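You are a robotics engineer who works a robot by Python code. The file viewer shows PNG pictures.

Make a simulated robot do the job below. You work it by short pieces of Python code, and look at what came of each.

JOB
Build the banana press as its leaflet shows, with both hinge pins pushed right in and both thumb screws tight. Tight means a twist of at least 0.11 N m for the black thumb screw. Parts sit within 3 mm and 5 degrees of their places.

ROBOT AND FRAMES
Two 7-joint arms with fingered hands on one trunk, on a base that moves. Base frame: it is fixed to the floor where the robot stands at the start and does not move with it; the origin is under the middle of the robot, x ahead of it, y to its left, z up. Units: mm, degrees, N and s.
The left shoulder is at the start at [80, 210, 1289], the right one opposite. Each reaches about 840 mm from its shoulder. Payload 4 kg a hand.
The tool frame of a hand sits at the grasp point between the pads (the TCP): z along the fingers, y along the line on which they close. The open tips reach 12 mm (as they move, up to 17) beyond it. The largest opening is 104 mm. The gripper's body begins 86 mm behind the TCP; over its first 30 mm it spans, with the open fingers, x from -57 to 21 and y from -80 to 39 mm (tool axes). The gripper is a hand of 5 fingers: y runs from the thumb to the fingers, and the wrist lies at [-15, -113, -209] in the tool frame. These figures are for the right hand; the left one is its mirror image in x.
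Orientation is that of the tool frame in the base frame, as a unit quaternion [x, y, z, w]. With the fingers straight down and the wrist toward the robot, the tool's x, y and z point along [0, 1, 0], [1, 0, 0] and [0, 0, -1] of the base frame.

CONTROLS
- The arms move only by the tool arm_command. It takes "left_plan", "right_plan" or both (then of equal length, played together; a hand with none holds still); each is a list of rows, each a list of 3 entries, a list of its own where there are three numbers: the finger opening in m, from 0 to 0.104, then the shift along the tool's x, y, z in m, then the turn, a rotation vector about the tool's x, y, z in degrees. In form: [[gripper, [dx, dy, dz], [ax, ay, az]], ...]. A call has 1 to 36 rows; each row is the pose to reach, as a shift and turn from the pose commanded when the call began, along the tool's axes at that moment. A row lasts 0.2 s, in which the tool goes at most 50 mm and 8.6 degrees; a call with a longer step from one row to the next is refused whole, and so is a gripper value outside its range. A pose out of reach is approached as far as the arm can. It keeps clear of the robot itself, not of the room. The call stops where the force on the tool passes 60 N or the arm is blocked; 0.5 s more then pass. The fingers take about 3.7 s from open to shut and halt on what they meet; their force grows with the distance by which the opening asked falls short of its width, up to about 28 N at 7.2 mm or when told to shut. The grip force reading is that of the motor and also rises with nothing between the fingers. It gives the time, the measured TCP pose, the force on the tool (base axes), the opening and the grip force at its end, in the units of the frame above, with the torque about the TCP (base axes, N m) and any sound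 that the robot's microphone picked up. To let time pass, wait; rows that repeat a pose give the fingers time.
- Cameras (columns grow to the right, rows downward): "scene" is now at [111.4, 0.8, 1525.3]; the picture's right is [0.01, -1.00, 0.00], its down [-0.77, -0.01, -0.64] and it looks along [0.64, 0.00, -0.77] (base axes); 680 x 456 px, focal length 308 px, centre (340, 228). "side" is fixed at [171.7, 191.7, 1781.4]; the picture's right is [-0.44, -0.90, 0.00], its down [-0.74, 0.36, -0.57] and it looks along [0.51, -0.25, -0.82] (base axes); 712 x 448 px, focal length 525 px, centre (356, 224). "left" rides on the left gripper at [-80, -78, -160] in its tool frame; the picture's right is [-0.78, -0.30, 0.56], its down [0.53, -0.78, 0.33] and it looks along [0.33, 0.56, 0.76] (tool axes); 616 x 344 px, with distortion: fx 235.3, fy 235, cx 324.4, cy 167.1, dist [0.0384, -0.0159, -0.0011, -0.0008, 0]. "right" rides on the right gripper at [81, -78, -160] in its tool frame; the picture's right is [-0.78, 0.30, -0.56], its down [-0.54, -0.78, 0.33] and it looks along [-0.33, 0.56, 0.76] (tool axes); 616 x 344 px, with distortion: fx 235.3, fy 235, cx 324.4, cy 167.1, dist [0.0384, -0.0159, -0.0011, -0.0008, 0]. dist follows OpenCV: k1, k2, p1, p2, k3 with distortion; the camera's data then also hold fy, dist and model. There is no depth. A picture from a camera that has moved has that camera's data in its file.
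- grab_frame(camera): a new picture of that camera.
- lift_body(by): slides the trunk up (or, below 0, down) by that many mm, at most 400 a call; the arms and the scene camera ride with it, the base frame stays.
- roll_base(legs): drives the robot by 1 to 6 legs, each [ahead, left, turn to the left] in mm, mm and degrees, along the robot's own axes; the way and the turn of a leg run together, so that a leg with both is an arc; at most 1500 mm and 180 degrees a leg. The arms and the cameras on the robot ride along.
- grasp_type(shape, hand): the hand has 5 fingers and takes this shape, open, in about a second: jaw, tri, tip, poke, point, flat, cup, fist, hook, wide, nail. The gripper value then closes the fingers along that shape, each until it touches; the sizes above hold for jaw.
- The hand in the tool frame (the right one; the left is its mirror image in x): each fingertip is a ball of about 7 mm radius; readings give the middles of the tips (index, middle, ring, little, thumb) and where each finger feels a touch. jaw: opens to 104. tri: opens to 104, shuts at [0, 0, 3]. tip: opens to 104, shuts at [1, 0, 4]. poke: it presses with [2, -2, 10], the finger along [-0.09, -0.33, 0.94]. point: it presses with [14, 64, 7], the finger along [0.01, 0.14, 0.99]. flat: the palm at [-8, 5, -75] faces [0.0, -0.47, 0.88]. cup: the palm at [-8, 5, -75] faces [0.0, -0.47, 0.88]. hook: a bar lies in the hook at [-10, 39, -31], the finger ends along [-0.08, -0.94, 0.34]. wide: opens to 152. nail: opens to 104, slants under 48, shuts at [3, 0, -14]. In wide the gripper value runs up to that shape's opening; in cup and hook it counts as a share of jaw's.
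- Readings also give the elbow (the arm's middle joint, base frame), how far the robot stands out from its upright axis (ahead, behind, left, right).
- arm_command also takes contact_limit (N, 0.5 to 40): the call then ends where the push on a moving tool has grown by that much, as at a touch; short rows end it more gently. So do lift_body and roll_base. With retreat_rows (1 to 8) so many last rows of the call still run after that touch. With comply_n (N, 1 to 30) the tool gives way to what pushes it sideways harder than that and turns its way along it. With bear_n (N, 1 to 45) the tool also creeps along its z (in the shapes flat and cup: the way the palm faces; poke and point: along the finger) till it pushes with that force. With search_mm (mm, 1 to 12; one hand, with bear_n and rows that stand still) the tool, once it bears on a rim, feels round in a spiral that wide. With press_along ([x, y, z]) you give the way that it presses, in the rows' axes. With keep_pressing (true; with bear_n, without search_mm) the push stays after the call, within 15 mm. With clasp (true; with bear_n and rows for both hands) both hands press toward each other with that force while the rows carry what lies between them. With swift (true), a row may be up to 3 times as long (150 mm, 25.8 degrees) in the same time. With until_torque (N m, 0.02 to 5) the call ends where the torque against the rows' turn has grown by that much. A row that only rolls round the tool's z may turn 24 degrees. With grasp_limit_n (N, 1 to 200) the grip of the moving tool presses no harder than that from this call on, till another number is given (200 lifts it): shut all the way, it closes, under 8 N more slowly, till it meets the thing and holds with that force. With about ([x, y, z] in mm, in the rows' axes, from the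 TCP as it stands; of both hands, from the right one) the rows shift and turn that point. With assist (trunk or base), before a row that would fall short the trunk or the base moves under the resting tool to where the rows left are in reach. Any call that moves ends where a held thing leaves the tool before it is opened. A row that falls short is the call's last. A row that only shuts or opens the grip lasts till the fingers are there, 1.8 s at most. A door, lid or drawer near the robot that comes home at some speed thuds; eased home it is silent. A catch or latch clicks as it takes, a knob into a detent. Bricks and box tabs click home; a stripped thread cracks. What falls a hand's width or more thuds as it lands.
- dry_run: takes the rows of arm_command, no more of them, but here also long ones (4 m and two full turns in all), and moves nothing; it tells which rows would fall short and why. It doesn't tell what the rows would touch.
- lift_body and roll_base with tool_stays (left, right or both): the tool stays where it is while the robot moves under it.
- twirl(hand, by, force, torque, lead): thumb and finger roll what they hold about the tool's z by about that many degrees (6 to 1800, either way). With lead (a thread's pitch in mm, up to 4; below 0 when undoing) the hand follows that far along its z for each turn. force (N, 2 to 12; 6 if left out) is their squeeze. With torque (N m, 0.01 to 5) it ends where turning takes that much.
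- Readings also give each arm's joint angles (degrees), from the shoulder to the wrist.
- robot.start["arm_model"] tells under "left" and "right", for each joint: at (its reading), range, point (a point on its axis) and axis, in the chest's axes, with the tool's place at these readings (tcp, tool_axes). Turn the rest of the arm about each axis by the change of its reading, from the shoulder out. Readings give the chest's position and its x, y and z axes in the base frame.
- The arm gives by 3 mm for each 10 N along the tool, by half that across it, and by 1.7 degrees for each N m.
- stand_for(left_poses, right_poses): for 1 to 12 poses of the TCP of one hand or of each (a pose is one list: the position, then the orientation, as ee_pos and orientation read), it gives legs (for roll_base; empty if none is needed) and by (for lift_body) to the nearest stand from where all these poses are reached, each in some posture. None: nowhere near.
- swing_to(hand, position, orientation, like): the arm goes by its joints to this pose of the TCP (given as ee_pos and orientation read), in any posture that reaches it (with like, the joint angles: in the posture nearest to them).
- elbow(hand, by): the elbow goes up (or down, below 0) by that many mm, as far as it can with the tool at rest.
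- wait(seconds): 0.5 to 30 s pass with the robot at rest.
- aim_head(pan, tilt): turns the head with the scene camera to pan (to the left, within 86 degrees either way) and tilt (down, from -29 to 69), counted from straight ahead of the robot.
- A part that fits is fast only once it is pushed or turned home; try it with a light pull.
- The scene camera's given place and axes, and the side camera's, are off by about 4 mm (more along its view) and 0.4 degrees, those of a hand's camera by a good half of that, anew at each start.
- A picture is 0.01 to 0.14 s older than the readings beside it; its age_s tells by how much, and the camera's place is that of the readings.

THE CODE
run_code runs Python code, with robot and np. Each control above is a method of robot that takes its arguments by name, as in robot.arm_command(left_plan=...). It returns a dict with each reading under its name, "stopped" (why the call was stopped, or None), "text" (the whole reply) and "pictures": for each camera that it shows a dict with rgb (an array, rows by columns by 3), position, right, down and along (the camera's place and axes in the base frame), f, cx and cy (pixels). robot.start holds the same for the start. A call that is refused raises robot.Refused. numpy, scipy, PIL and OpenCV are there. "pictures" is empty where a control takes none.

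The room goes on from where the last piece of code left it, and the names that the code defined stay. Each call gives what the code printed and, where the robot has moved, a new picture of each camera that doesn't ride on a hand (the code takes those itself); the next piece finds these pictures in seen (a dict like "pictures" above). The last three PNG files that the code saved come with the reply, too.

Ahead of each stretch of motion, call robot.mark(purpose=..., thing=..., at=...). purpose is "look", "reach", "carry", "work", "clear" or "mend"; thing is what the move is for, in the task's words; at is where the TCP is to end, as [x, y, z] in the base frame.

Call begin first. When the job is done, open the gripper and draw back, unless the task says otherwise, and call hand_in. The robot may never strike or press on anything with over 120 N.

Request:
begin()

```text
The code runs in /workdir/runs/start0.
time: 0.0
left_ee_pos: [454.1, 191.3, 1089.7]
left_orientation: [0.707, 0.707, -0.001, 0.0]
left_wrist_force: [-0.7, -0.7, -0.2]
left_torque: [0.0, 0.0, 0.03]
left_opening: 103.7
left_grasp_force: 0.1
left_shape: jaw
left_fingertips: [[-6.1, 57.4, 3.4], [11.0, 59.6, 4.3], [28.9, 59.4, -0.2], [42.7, 57.0, -19.7], [-0.3, -59.9, 1.8]]
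left_joint angles: [-16.0, 33.0, 17.5, 121.4, -9.0, -115.4, -8.7]
left_elbow: [218.3, 161.8, 1026.9]
right_ee_pos: [455.8, -187.6, 1105.1]
right_orientation: [0.707, 0.708, 0.0, 0.0]
right_wrist_force: [-0.4, 0.1, -0.9]
right_torque: [0.02, 0.01, 0.05]
right_opening: 103.7
right_grasp_force: 0.0
right_shape: jaw
right_fingertips: [[6.6, 58.2, 2.5], [-10.9, 59.2, 4.9], [-27.6, 58.6, 0.8], [-43.2, 57.6, -18.6], [-0.1, -59.2, 2.5]]
right_joint angles: [-32.7, 41.9, 36.1, 120.7, -23.1, -114.8, -21.4]
right_elbow: [233.0, -96.5, 1052.6]
trunk travel left (down, up): [-664.0, 176.0]
robot x, y, heading: [4.1, -5.0, -0.1]
stands out: [533.0, 270.0, 290.0, 299.0]
chest position: [3.1, 0.9, 1289.8]
chest axes: [[1.0, 0.0, -0.0024], [0.0, 1.0, -0.0002], [0.0024, 0.0002, 1.0]]
head pan, tilt: [0.4, 49.9]
at 0 s; pictures: scene, side
```

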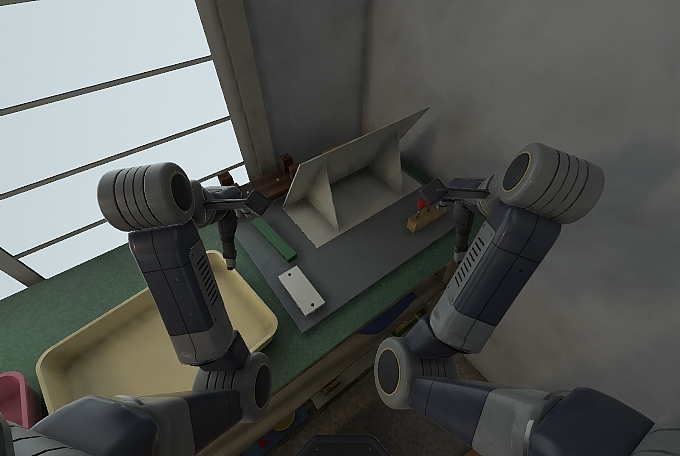

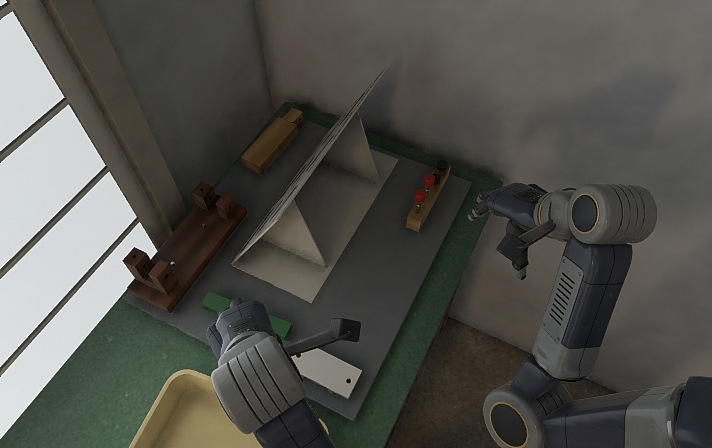

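```python
import numpy as np, cv2
from PIL import Image
from scipy.spatial.transform import Rotation as R
np.set_printoptions(precision=3, suppress=True, linewidth=160)
print(robot.start.keys())
print(robot.start["arm_model"])
P0=robot.start["pictures"]
for k,v in P0.items():
    print(k,{a:b for a,b in v.items() if a!='rgb'})
def save(p,name,box=None,s=2,gamma=1.0):
    im=p['rgb'] if isinstance(p,dict) else p
    im=np.asarray(im)
    if box is not None:
        im=im[box[1]:box[3],box[0]:box[2]]
    im=cv2.resize(im,None,fx=s,fy=s,interpolation=cv2.INTER_CUBIC)
    if gamma!=1.0:
        im=(255*(im/255.0)**gamma).astype(np.uint8)
    Image.fromarray(im).save(name)
save(P0['side'],'a.png',(100,50,520,440),3,0.7)
l=robot.grab_frame(camera='left'); r=robot.grab_frame(camera='right')
print(l.keys()); print(l['text'])
save(l['pictures']['left'],'b.png',None,2,0.8)
save(r['pictures']['right'],'c.png',None,2,0.8)
print([m for m in dir(robot) if not m.startswith('_')])
```

```text
dict_keys(['stopped', 'text', 'time', 'left_ee_pos', 'left_orientation', 'left_wrist_force', 'left_torque', 'left_opening', 'left_grasp_force', 'left_shape', 'left_fingertips', 'left_joint angles', 'left_elbow', 'right_ee_pos', 'right_orientation', 'right_wrist_force', 'right_torque', 'right_opening', 'right_grasp_force', 'right_shape', 'right_fingertips', 'right_joint angles', 'right_elbow', 'trunk travel left (down, up)', 'robot x, y, heading', 'stands out', 'chest position', 'chest axes', 'head pan, tilt', 'pictures', 'arm_model'])
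{'left': {'at': [-15.95, 32.99, 17.46, 121.37, -9.05, -115.38, -8.66], 'range': [[-107.0, 107.0], [-66.0, 124.0], [-147.0, 147.0], [2.0, 147.0], [-164.0, 164.0], [-115.0, 115.0], [-172.0, 172.0]], 'point': [[76.8, 209.8, 70.3], [76.9, 209.8, 0.3], [124.2, 196.3, -75.1], [217.6, 163.6, -261.4], [243.2, 178.5, -167.9], [335.6, 206.3, 11.8], [377.9, 206.3, -43.9]], 'axis': [[-0.0024, -0.0002, 1.0], [-0.2749, -0.9615, -0.0008], [-0.5255, 0.1495, 0.8376], [-0.0206, -0.9864, 0.1632], [-0.4527, -0.1363, -0.8812], [0.1199, -0.9886, 0.0913], [-0.6043, 0.0003, 0.7968]], 'slides': [False, False, False, False, False, False, False], 'tcp': [449.7, 191.2, -197.0], 'tool_axes': [[0.0, 1.0, -0.0004], [1.0, 0.0, 0.0031], [0.0031, -0.0004, -1.0]]}, 'right': {'at': [-32.75, 41.95, 36.09, 120.74, -23.08, -114.79, -21.44], 'range': [[-107.0, 107.0], [-66.0, 124.0], [-147.0, 147.0], [2.0, 147.0], [-164.0, 164.0], [-115.0, 115.0], [-172.0, 172.0]], 'point': [[76.8, -210.2, 70.2], [76.9, -210.2, 0.2], [127.7, -177.6, -66.6], [229.7, -98.3, -233.3], [251.8, -134.6, -144.9], [337.3, -202.2, 27.5], [379.6, -202.2, -28.2]], 'axis': [[0.0024, 0.0002, -1.0], [0.5409, -0.8411, 0.0012], [0.564, 0.3617, -0.7424], [0.0695, -0.9166, -0.3938], [0.4189, -0.3314, 0.8454], [-0.2909, -0.9309, -0.2208], [0.6052, -0.0003, -0.7961]], 'slides': [False, False, False, False, False, False, False], 'tcp': [451.6, -187.3, -181.2], 'tool_axes': [[0.0, 1.0, -0.0004], [1.0, 0.0, 0.0042], [0.0042, -0.0004, -1.0]]}}
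scene {'position': array([ 111.4,    0.8, 1525.3]), 'right': array([ 0.007, -1.   ,  0.   ]), 'down': array([-0.767, -0.006, -0.642]), 'along': array([ 0.642,  0.004, -0.767]), 'f': 308.3, 'cx': 340.0, 'cy': 228.0, 'age_s': 0.026}
right {'position': array([ 379.8, -107.3, 1262.6]), 'right': array([ 0.296, -0.776,  0.557]), 'down': array([-0.777, -0.535, -0.333]), 'along': array([ 0.556, -0.335, -0.761]), 'f': 235.3, 'cx': 324.4, 'cy': 167.1, 'fy': 235.0, 'dist': array([ 0.038, -0.016, -0.001, -0.001,  0.   ]), 'model': 'radial', 'age_s': 0.048}
left {'position': array([ 376.4,  110.9, 1249. ]), 'right': array([-0.299, -0.777, -0.554]), 'down': array([-0.778,  0.534, -0.331]), 'along': array([ 0.553,  0.332, -0.764]), 'f': 235.3, 'cx': 324.4, 'cy': 167.1, 'fy': 235.0, 'dist': array([ 0.038, -0.016, -0.001, -0.001,  0.   ]), 'model': 'radial', 'age_s': 0.026}
side {'position': array([ 171.7,  191.7, 1781.4]), 'right': array([-0.442, -0.897,  0.   ]), 'down': array([-0.739,  0.364, -0.567]), 'along': array([ 0.508, -0.25 , -0.824]), 'f': 525.1, 'cx': 356.0, 'cy': 224.0, 'age_s': 0.043}
dict_keys(['stopped', 'text', 'taken', 'pictures'])
taken
['Refused', 'start']
at 0 s; pictures: a.png, b.png, c.png
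```

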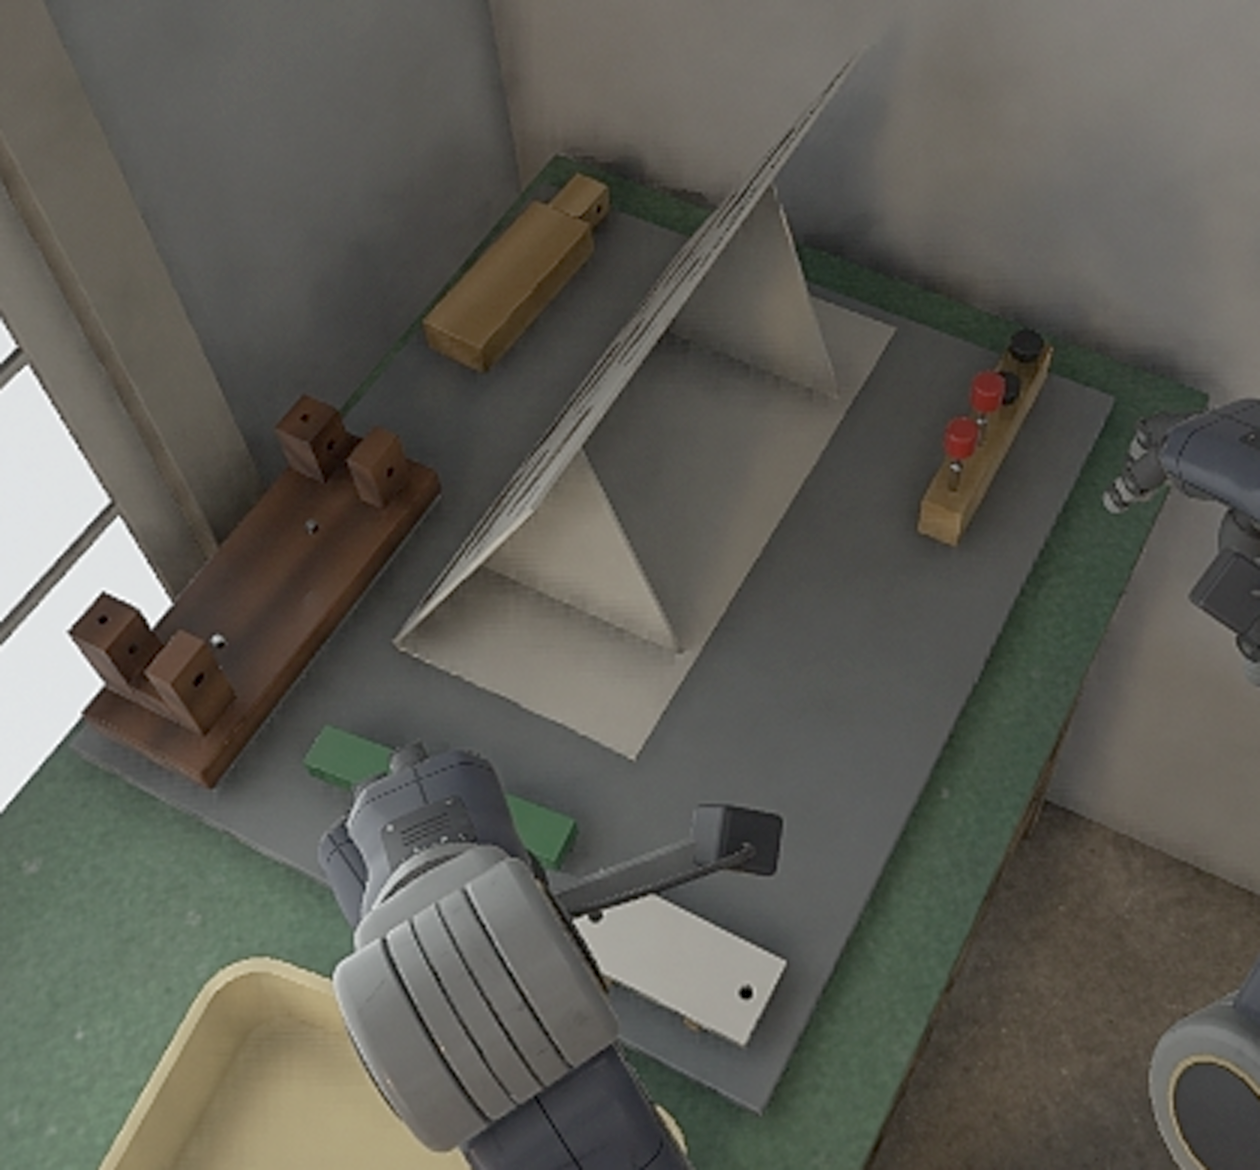

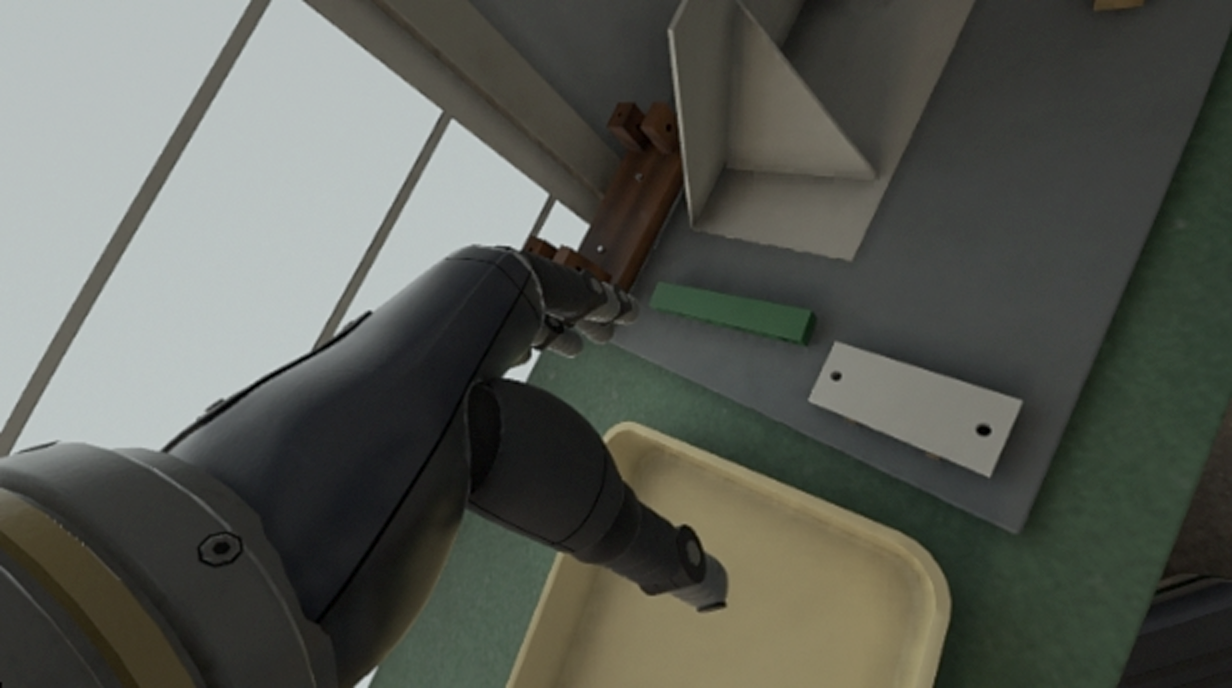

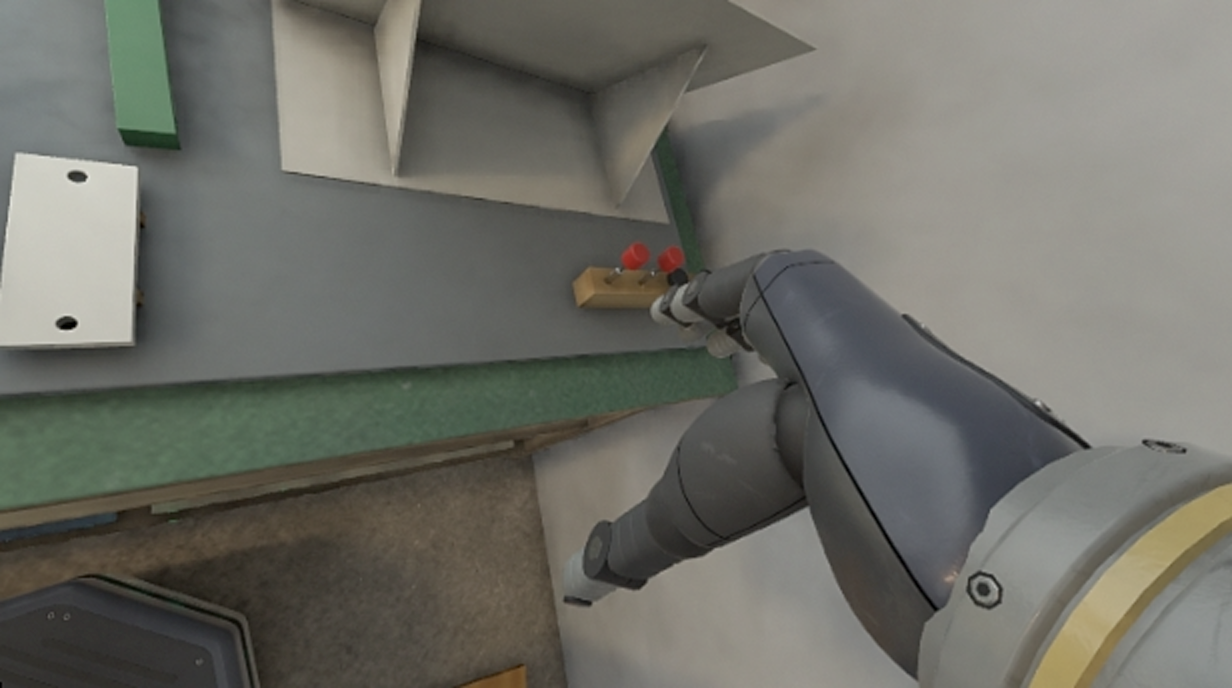

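```python
def ray(p,uv):
    u,v=uv
    if 'dist' in p:
        K=np.array([[p['f'],0,p['cx']],[0,p['fy'],p['cy']],[0,0,1]])
        x,y=cv2.undistortPointsIter(np.array([[[u,v]]],float),K,np.array(p['dist'],float),None,None,(3,100,1e-9))[0,0]
    else:
        x=(u-p['cx'])/p['f']; y=(v-p['cy'])/p['f']
    d=np.array(p['along'])+x*np.array(p['right'])+y*np.array(p['down'])
    return np.array(p['position'],float),d/np.linalg.norm(d)
def proj(p,X):
    X=np.atleast_2d(np.array(X,float))-np.array(p['position'])
    c=np.stack([X@p['right'],X@p['down'],X@p['along']],1)
    if 'dist' in p:
        K=np.array([[p['f'],0,p['cx']],[0,p['fy'],p['cy']],[0,0,1]])
        uv=cv2.projectPoints(c,np.zeros(3),np.zeros(3),K,np.array(p['dist'],float))[0][:,0]
    else:
        uv=c[:,:2]/c[:,2:]*p['f']+[p['cx'],p['cy']]
    return uv
def tri(*obs):
    A=np.zeros((3,3));b=np.zeros(3)
    for p,uv in obs:
        o,d=ray(p,uv);M=np.eye(3)-np.outer(d,d);A+=M;b+=M@o
    X=np.linalg.solve(A,b)
    return X,[np.round(proj(p,X)[0]-uv,1) for p,uv in obs]
def onz(p,uv,z):
    o,d=ray(p,uv); return o+d*(z-o[2])/d[2]
def grid(p,name,box,s=5,gamma=0.75,step=10,pts=None,lines=None):
    im=np.asarray(p['rgb'] if isinstance(p,dict) else p)[box[1]:box[3],box[0]:box[2]]
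    im=cv2.resize(im,None,fx=s,fy=s,interpolation=cv2.INTER_CUBIC)
    im=(255*(np.clip(im,0,255)/255.0)**gamma).astype(np.uint8).copy()
    T=lambda u,v:(int(round((u-box[0]+0.5)*s)),int(round((v-box[1]+0.5)*s)))
    for u in range((box[0]//step+1)*step,box[2],step):
        x=T(u,0)[0]; cv2.line(im,(x,0),(x,8),(255,255,0),1)
        if u%(2*step)==0: cv2.putText(im,str(u),(x-14,22),0,0.45,(255,255,0),1)
        for v in range((box[1]//step+1)*step,box[3],step):
            if u%(2*step)==0 and v%(2*step)==0: cv2.circle(im,T(u,v),1,(0,255,255),-1)
    for v in range((box[1]//step+1)*step,box[3],step):
        y=T(0,v)[1]; cv2.line(im,(0,y),(8,y),(255,255,0),1)
        if v%(2*step)==0: cv2.putText(im,str(v),(10,y+5),0,0.45,(255,255,0),1)
    if pts is not None:
        for uv in proj(p,pts): cv2.circle(im,T(*uv),3,(255,0,255),1)
    if lines is not None:
        for a,b in lines:
            q=proj(p,np.linspace(a,b,8))
            for i in range(7): cv2.line(im,T(*q[i]),T(*q[i+1]),(0,255,0),1,cv2.LINE_AA)
    Image.fromarray(im).save(name)
def avg(cam,n=8):
    ps=[robot.grab_frame(camera=cam)['pictures'][cam] for i in range(n)]
    p=dict(ps[-1]); p['rgb']=np.mean([np.asarray(q['rgb'],float) for q in ps],0).round().astype(np.uint8)
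    return p
S0={c:avg(c,6) for c in ['scene','side','left','right']}
grid(S0['scene'],'a.png',(200,90,480,340),4.5,0.6)
grid(S0['side'],'b.png',(110,160,270,330),7,0.6)
grid(S0['side'],'c.png',(220,50,510,310),4.5,0.6)
```

```text
at 0 s; pictures: a.png, b.png, c.png
```

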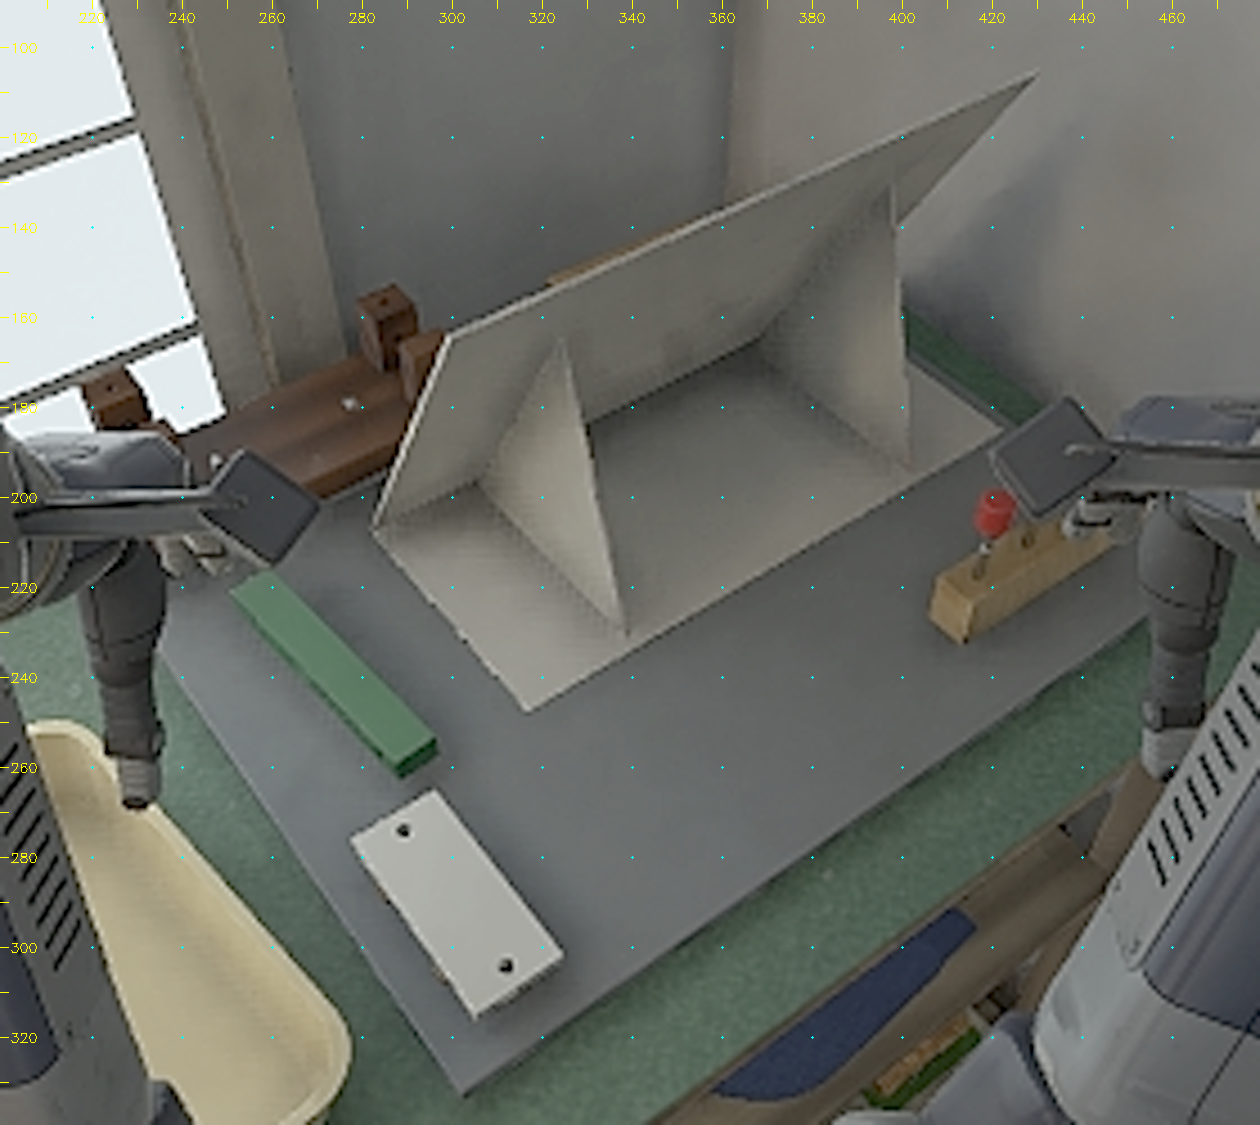

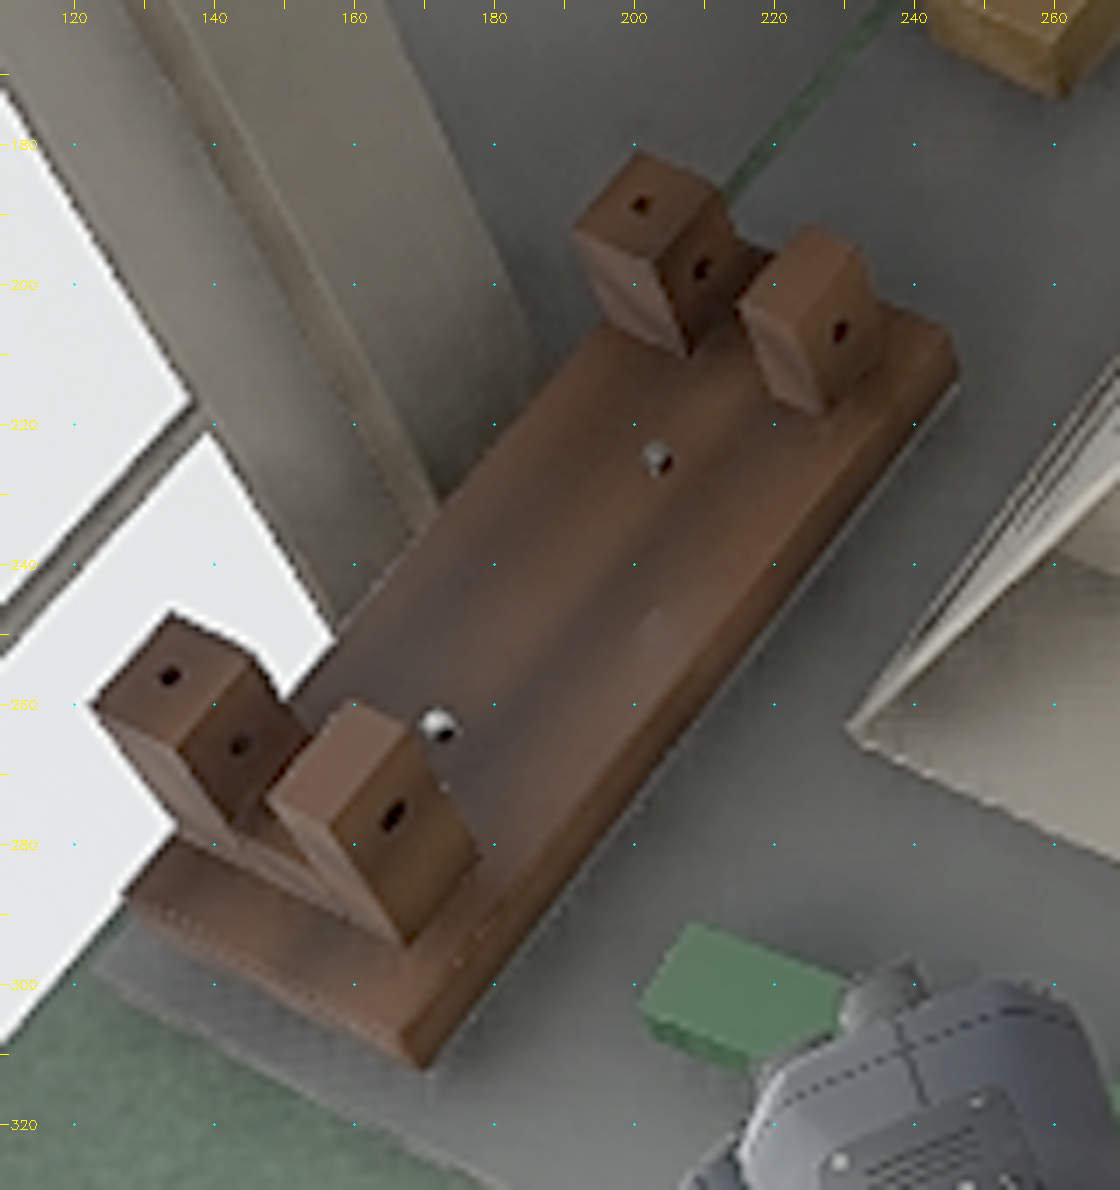

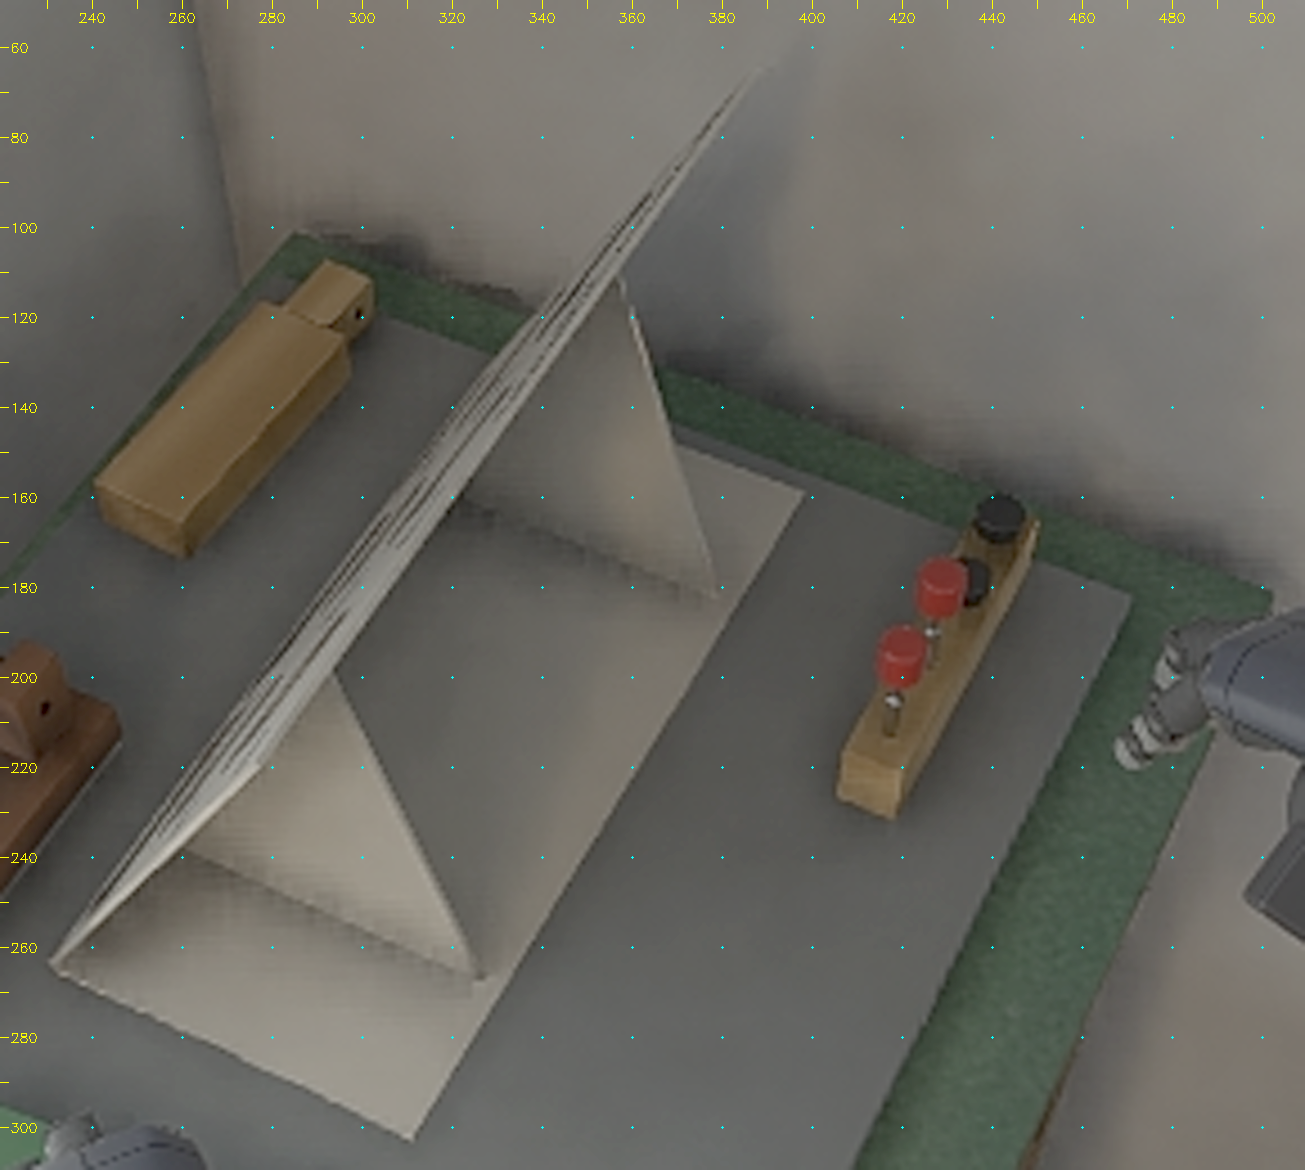

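```python
def G(box,s): return lambda x,y:(box[0]+x/s-0.5,box[1]+y/s-0.5)
sc=G((200,90),4.5); sb=G((110,160),7); sd=G((220,50),4.5); sa=G((100,50),3); h=G((0,0),2)
SC,SD,L0,R0=S0['scene'],S0['side'],S0['left'],S0['right']
pts={
'stand foot near-left':[(SC,sc(528,712)),(SD,sd(412,1140)),(L0,h(853,261)),(R0,h(282,171))],
'stand foot far-left':[(SC,sc(372,530)),(SD,sd(50,966)),(L0,h(691,229))],
'stand foot near-right':[(SD,sd(805,494)),(R0,h(669,222))],
'stand top-left':[(SC,sc(448,337)),(SD,sd(262,765)),(L0,h(669,30))],
'stand top-right':[(SC,sc(1036,74)),(R0,h(817,48))],
'mat near-left':[(SC,sc(465,1095)),(SD,sa(761,1110)),(L0,h(1019,532))],
'plate hole near':[(SC,sc(506,965)),(SD,sa(745,992)),(L0,h(983,430)),(R0,h(66,323))],
'plate hole far':[(SC,sc(403,830)),(SD,sa(595,916)),(L0,h(836,376)),(R0,h(77,176))],
'green near top R':[(SC,sc(436,738)),(SD,sa(577,818)),(L0,h(812,310)),(R0,h(177,135))],
'green far top L':[(SC,sc(231,591)),(SD,sb(640,1002)),(L0,h(650,304))],
'post R hole':[(SC,sc(386,302)),(SD,sb(641,204)),(L0,h(622,113))],
'post L hole':[(SC,sc(109,387)),(SD,sb(170,676))],
'stud R':[(SC,sc(349,404)),(SD,sb(657,458)),(L0,h(638,177))],
'stud L':[(SD,sb(438,724)),(L0,h(601,249))],
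'pin1 head':[(SC,sc(995,511)),(SD,sd(902,657)),(R0,h(635,256))],
'pin2 head':[(SD,sd(941,588)),(R0,h(671,260))],
'rack corner':[(SC,sc(963,644)),(SD,sd(893,818)),(R0,h(579,307))],
}
for k,o in pts.items(): print(k,*tri(*o))
```

```text
stand foot near-left [622.123  70.234 828.761] [array([-0.4, -0. ]), array([-0.3,  2.8]), array([ 0.4, -2.3]), array([ 1.3, -0.3])]
stand foot far-left [780.171 187.435 827.74 ] [array([-0.3, -0.4]), array([-1.5,  2.4]), array([ 1.4, -2.1])]
stand foot near-right [ 880.578 -267.953  829.166] [array([-1.1,  1.4]), array([1.4, 0. ])]
stand top-left [ 657.916   95.455 1093.085] [array([-0. , -0.6]), array([-2.2,  1.6]), array([ 3. , -2.7])]
stand top-right [ 922.646 -243.585 1086.351] [array([ 0.4, -0. ]), array([-0.4, -0.3])]
mat near-left [381.221  91.572 832.311] [array([-1.7, -1. ]), array([1.3, 3.5]), array([ 1.2, -4.4])]
plate hole near [443.495  72.45  847.553] [array([-1.1, -0.3]), array([0.8, 3.3]), array([ 0.6, -4.2]), array([ 0.1, -0.5])]
plate hole far [527.66  135.749 844.711] [array([-0.6, -0.3]), array([0. , 3.4]), array([ 0.9, -3.1]), array([ 0.5, -0.7])]
green near top R [591.286 122.534 846.385] [array([-0.4, -0.6]), array([-0.5,  3.8]), array([ 1.1, -2.6]), array([ 1.3, -0.5])]
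green far top L [707.292 266.715 847.721] [array([-0.2, -0.9]), array([-1. ,  3.6]), array([ 0.9, -2.3])]
post R hole [937.143 184.321 903.628] [array([ 0.4, -0.6]), array([-1.3,  1.7]), array([ 0.7, -0.9])]
post L hole [811.092 344.396 931.432] [array([ 1.1, -1. ]), array([-0.9,  2.2])]
stud R [873.558 209.674 863.12 ] [array([ 0.1, -0.9]), array([-1.8,  2.8]), array([ 1.3, -1.7])]
stud L [804.358 290.771 873.378] [array([-1.2,  2.6]), array([ 0.3, -2.3])]
pin1 head [ 703.186 -214.454  923.887] [array([-0.1,  0.5]), array([-0.9,  1.7]), array([ 2.4, -0.8])]
pin2 head [ 738.611 -256.877  912.518] [array([-1.1,  1.4]), array([1.7, 0.1])]
rack corner [ 679.371 -208.603  826.953] [array([-0.3,  0.1]), array([-0.1,  1.7]), array([ 1.9, -0.8])]
at 0 s; pictures: none, as the robot has not moved
```

```python
def vline(*obs):
    A=[];b=[]
    for p,uv in obs:
        o,d=ray(p,uv);n=np.array([-d[1],d[0]]);n/=np.linalg.norm(n);A.append(n);b.append(n@o[:2])
    return np.linalg.lstsq(np.array(A),np.array(b),rcond=None)[0]
TH=np.radians(37.4)
RB=R.from_euler('z',TH).as_matrix()
B=lambda X:(RB.T@np.r_[X,0][:3])
c=vline((SC,sc(728,190)),(SC,sc(733,20)),(SD,sd(240,280)),(SD,sd(198,20)))
print('corner',c,B(c))
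for n,uv in [('far right',sd(297,230)),('near right',sd(1272,592)),('far edge',(0,407)),('near edge',(398,447))]:
    print(n,B(onz(SD,uv,826)))
robot.mark(purpose='look',thing='the way round the bench to the leaflet side',at=[454,191,1090])
r=robot.aim_head(pan=80,tilt=35)
print(r['text'])
H1=avg('scene',3)
save(H1,'a.png',None,2,0.7)
```

```text
corner [1229.88   -76.628] [ 930.492 -807.874    0.   ]
far right [ 886.201 -810.99   826.   ]
near right [ 292.553 -801.417  826.   ]
far edge [936.983  95.799 826.   ]
near edge [ 274.908 -157.884  826.   ]
time: 1.9
left_ee_pos: [454.1, 191.4, 1089.5]
left_orientation: [0.707, 0.707, -0.002, 0.0]
left_wrist_force: [-0.2, -0.5, 0.7]
left_torque: [-0.01, -0.03, 0.0]
left_opening: 103.7
left_grasp_force: 0.1
left_shape: jaw
left_fingertips: [[-6.1, 57.4, 3.4], [11.0, 59.6, 4.3], [28.9, 59.4, -0.2], [42.7, 57.0, -19.7], [-0.3, -59.9, 1.8]]
left_joint angles: [-15.9, 33.0, 17.5, 121.3, -9.0, -115.4, -8.7]
left_elbow: [218.3, 161.8, 1026.9]
right_ee_pos: [455.9, -187.5, 1105.0]
right_orientation: [0.707, 0.708, -0.002, 0.0]
right_wrist_force: [0.4, 0.0, 0.0]
right_torque: [0.0, 0.0, -0.01]
right_opening: 103.7
right_grasp_force: 0.1
right_shape: jaw
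right_fingertips: [[6.6, 58.2, 2.5], [-10.9, 59.2, 4.9], [-27.6, 58.6, 0.8], [-43.2, 57.6, -18.6], [-0.1, -59.2, 2.5]]
right_joint angles: [-32.7, 42.0, 36.1, 120.7, -23.1, -114.8, -21.4]
right_elbow: [230.4, -98.2, 1059.3]
trunk travel left (down, up): [-664.0, 176.0]
robot x, y, heading: [4.1, -5.0, -0.1]
stands out: [533.0, 270.0, 290.0, 299.0]
chest position: [3.0, 0.9, 1289.8]
chest axes: [[1.0, 0.0, -0.0023], [0.0, 1.0, -0.0002], [0.0023, 0.0002, 1.0]]
head pan, tilt: [80.0, 35.1]
at 2 s; pictures: scene, side, a.png
```

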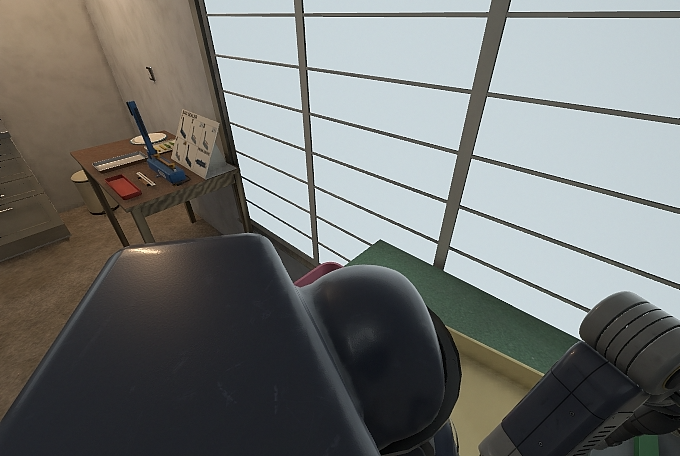

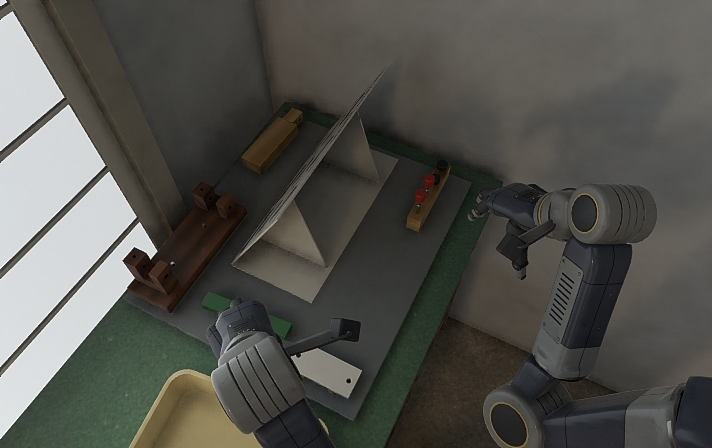

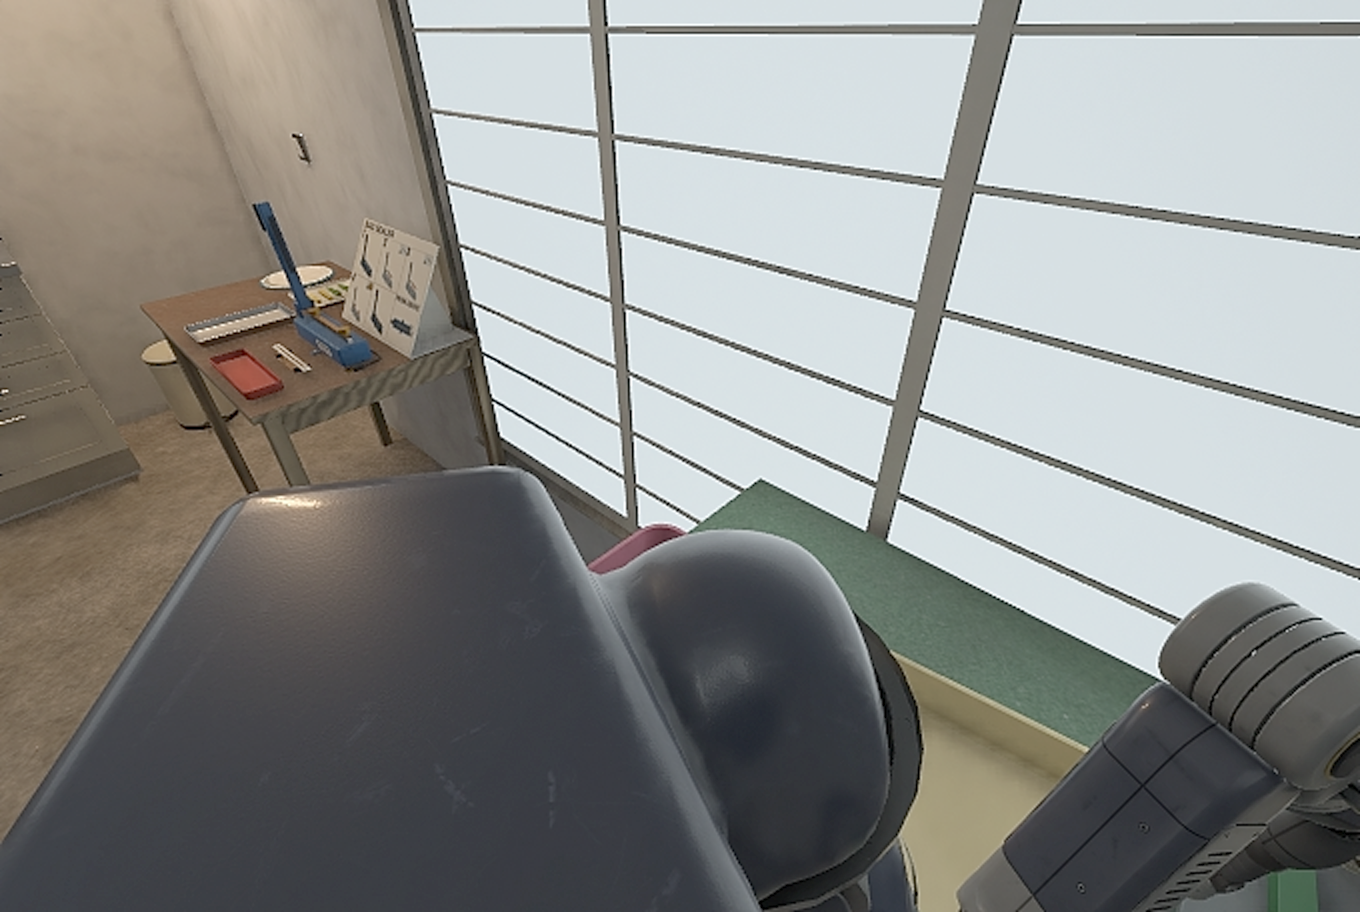

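```python
for n,uv,z in [('floor wall1',h(500,458),0),('floor wall0',h(395,432),0),('floor wall2',h(612,540),0),('bench far-left',h(762,479),826),('bench far',h(1156,679),826)]:
    X=onz(H1,uv,z);print(n,X,B(X))
for n,uv in [('far right',sd(297,230)),('near right',sd(1272,592)),('far edge',sa(0,815)),('far edge',sa(80,725)),('far edge',sa(380,370)),('near edge',sa(868,1168)),('near edge',sd(1028,1150)),
  ('mat nl',sa(761,1110)),('mat nr',sd(1131,597)),('mat fl',sb(88,968))]:
    X=onz(SD,uv,826);print(n,X,B(X))
grid(H1,'a.png',(50,80,260,250),6,0.7)
```

```text
floor wall1 [-349.844 2385.055    0.   ] [1170.704 2107.209    0.   ]
floor wall0 [-842.535 2685.821    0.   ] [ 961.981 2645.391    0.   ]
floor wall2 [  86.909 1777.919    0.   ] [1148.907 1359.619    0.   ]
bench far-left [366.569 996.698 826.   ] [896.578 569.146 826.   ]
bench far [762.685 474.84  826.   ] [894.295 -86.017 826.   ]
far right [1196.586 -106.005  826.   ] [ 886.201 -810.99   826.   ]
near right [ 719.17  -458.967  826.   ] [ 292.553 -801.417  826.   ]
far edge [775.641 454.367 826.   ] [ 892.152 -110.15   826.   ]
far edge [818.543 393.134 826.   ] [ 889.043 -184.852  826.   ]
far edge [1028.412  112.342  826.   ] [ 885.219 -535.386  826.   ]
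near edge [332.859  49.341 826.   ] [ 294.396 -162.973  826.   ]
near edge [ 503.659 -176.268  826.   ] [ 293.053 -445.94   826.   ]
mat nl [388.933  90.345 826.   ] [ 363.847 -164.457  826.   ]
mat nr [ 748.743 -391.366  826.   ] [ 357.106 -765.675  826.   ]
mat fl [807.223 403.791 826.   ] [ 886.522 -169.51   826.   ]
at 2 s; pictures: a.png
```

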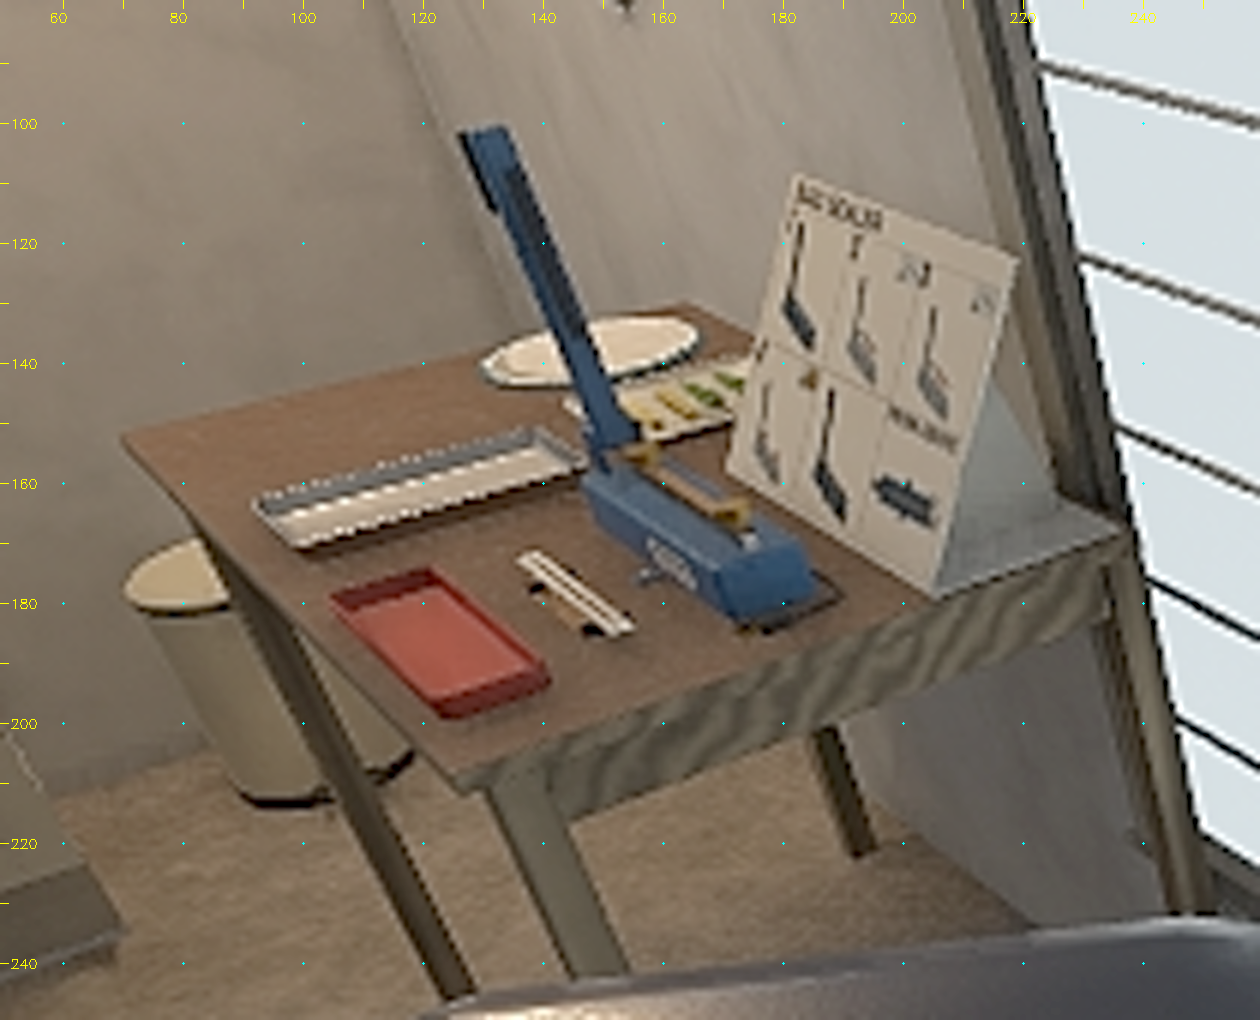

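```python
for n,o in {'glass':[(SC,sc(225,415)),(SC,sc(118,10)),(SD,sb(335,638)),(SD,sb(0,90)),(L0,h(589,226)),(L0,h(305,0))],
 'e2':[(SC,sc(275,385)),(SC,sc(190,20)),(SD,sb(437,505)),(SD,sb(135,0))],
 'e3':[(SC,sc(335,360)),(SC,sc(280,30)),(SD,sb(545,380)),(SD,sb(385,0)),(L0,h(620,162)),(L0,h(470,0))],
 'mullion L':[(H1,h(868,530)),(H1,h(982,0)),(SC,(0,268)),(SC,(28,286))],
 'mullion R':[(H1,h(888,538)),(H1,h(1021,0)),(SC,(0,249)),(SC,(45,279))]}.items():
    print(n,B(vline(*o)))
grid(SC,'a.png',(240,280,480,456),5,0.5)
grid(R0,'b.png',(0,160,400,344),3.2,0.6)
grid(L0,'c.png',(250,30,530,270),4.5,0.6)
```

```text
glass [ 911.774 -298.871    0.   ]
e2 [ 904.163 -343.371    0.   ]
e3 [ 871.661 -382.764    0.   ]
mullion L [943.581 365.35    0.   ]
mullion R [922.162 318.071   0.   ]
at 2 s; pictures: a.png, b.png, c.png
```

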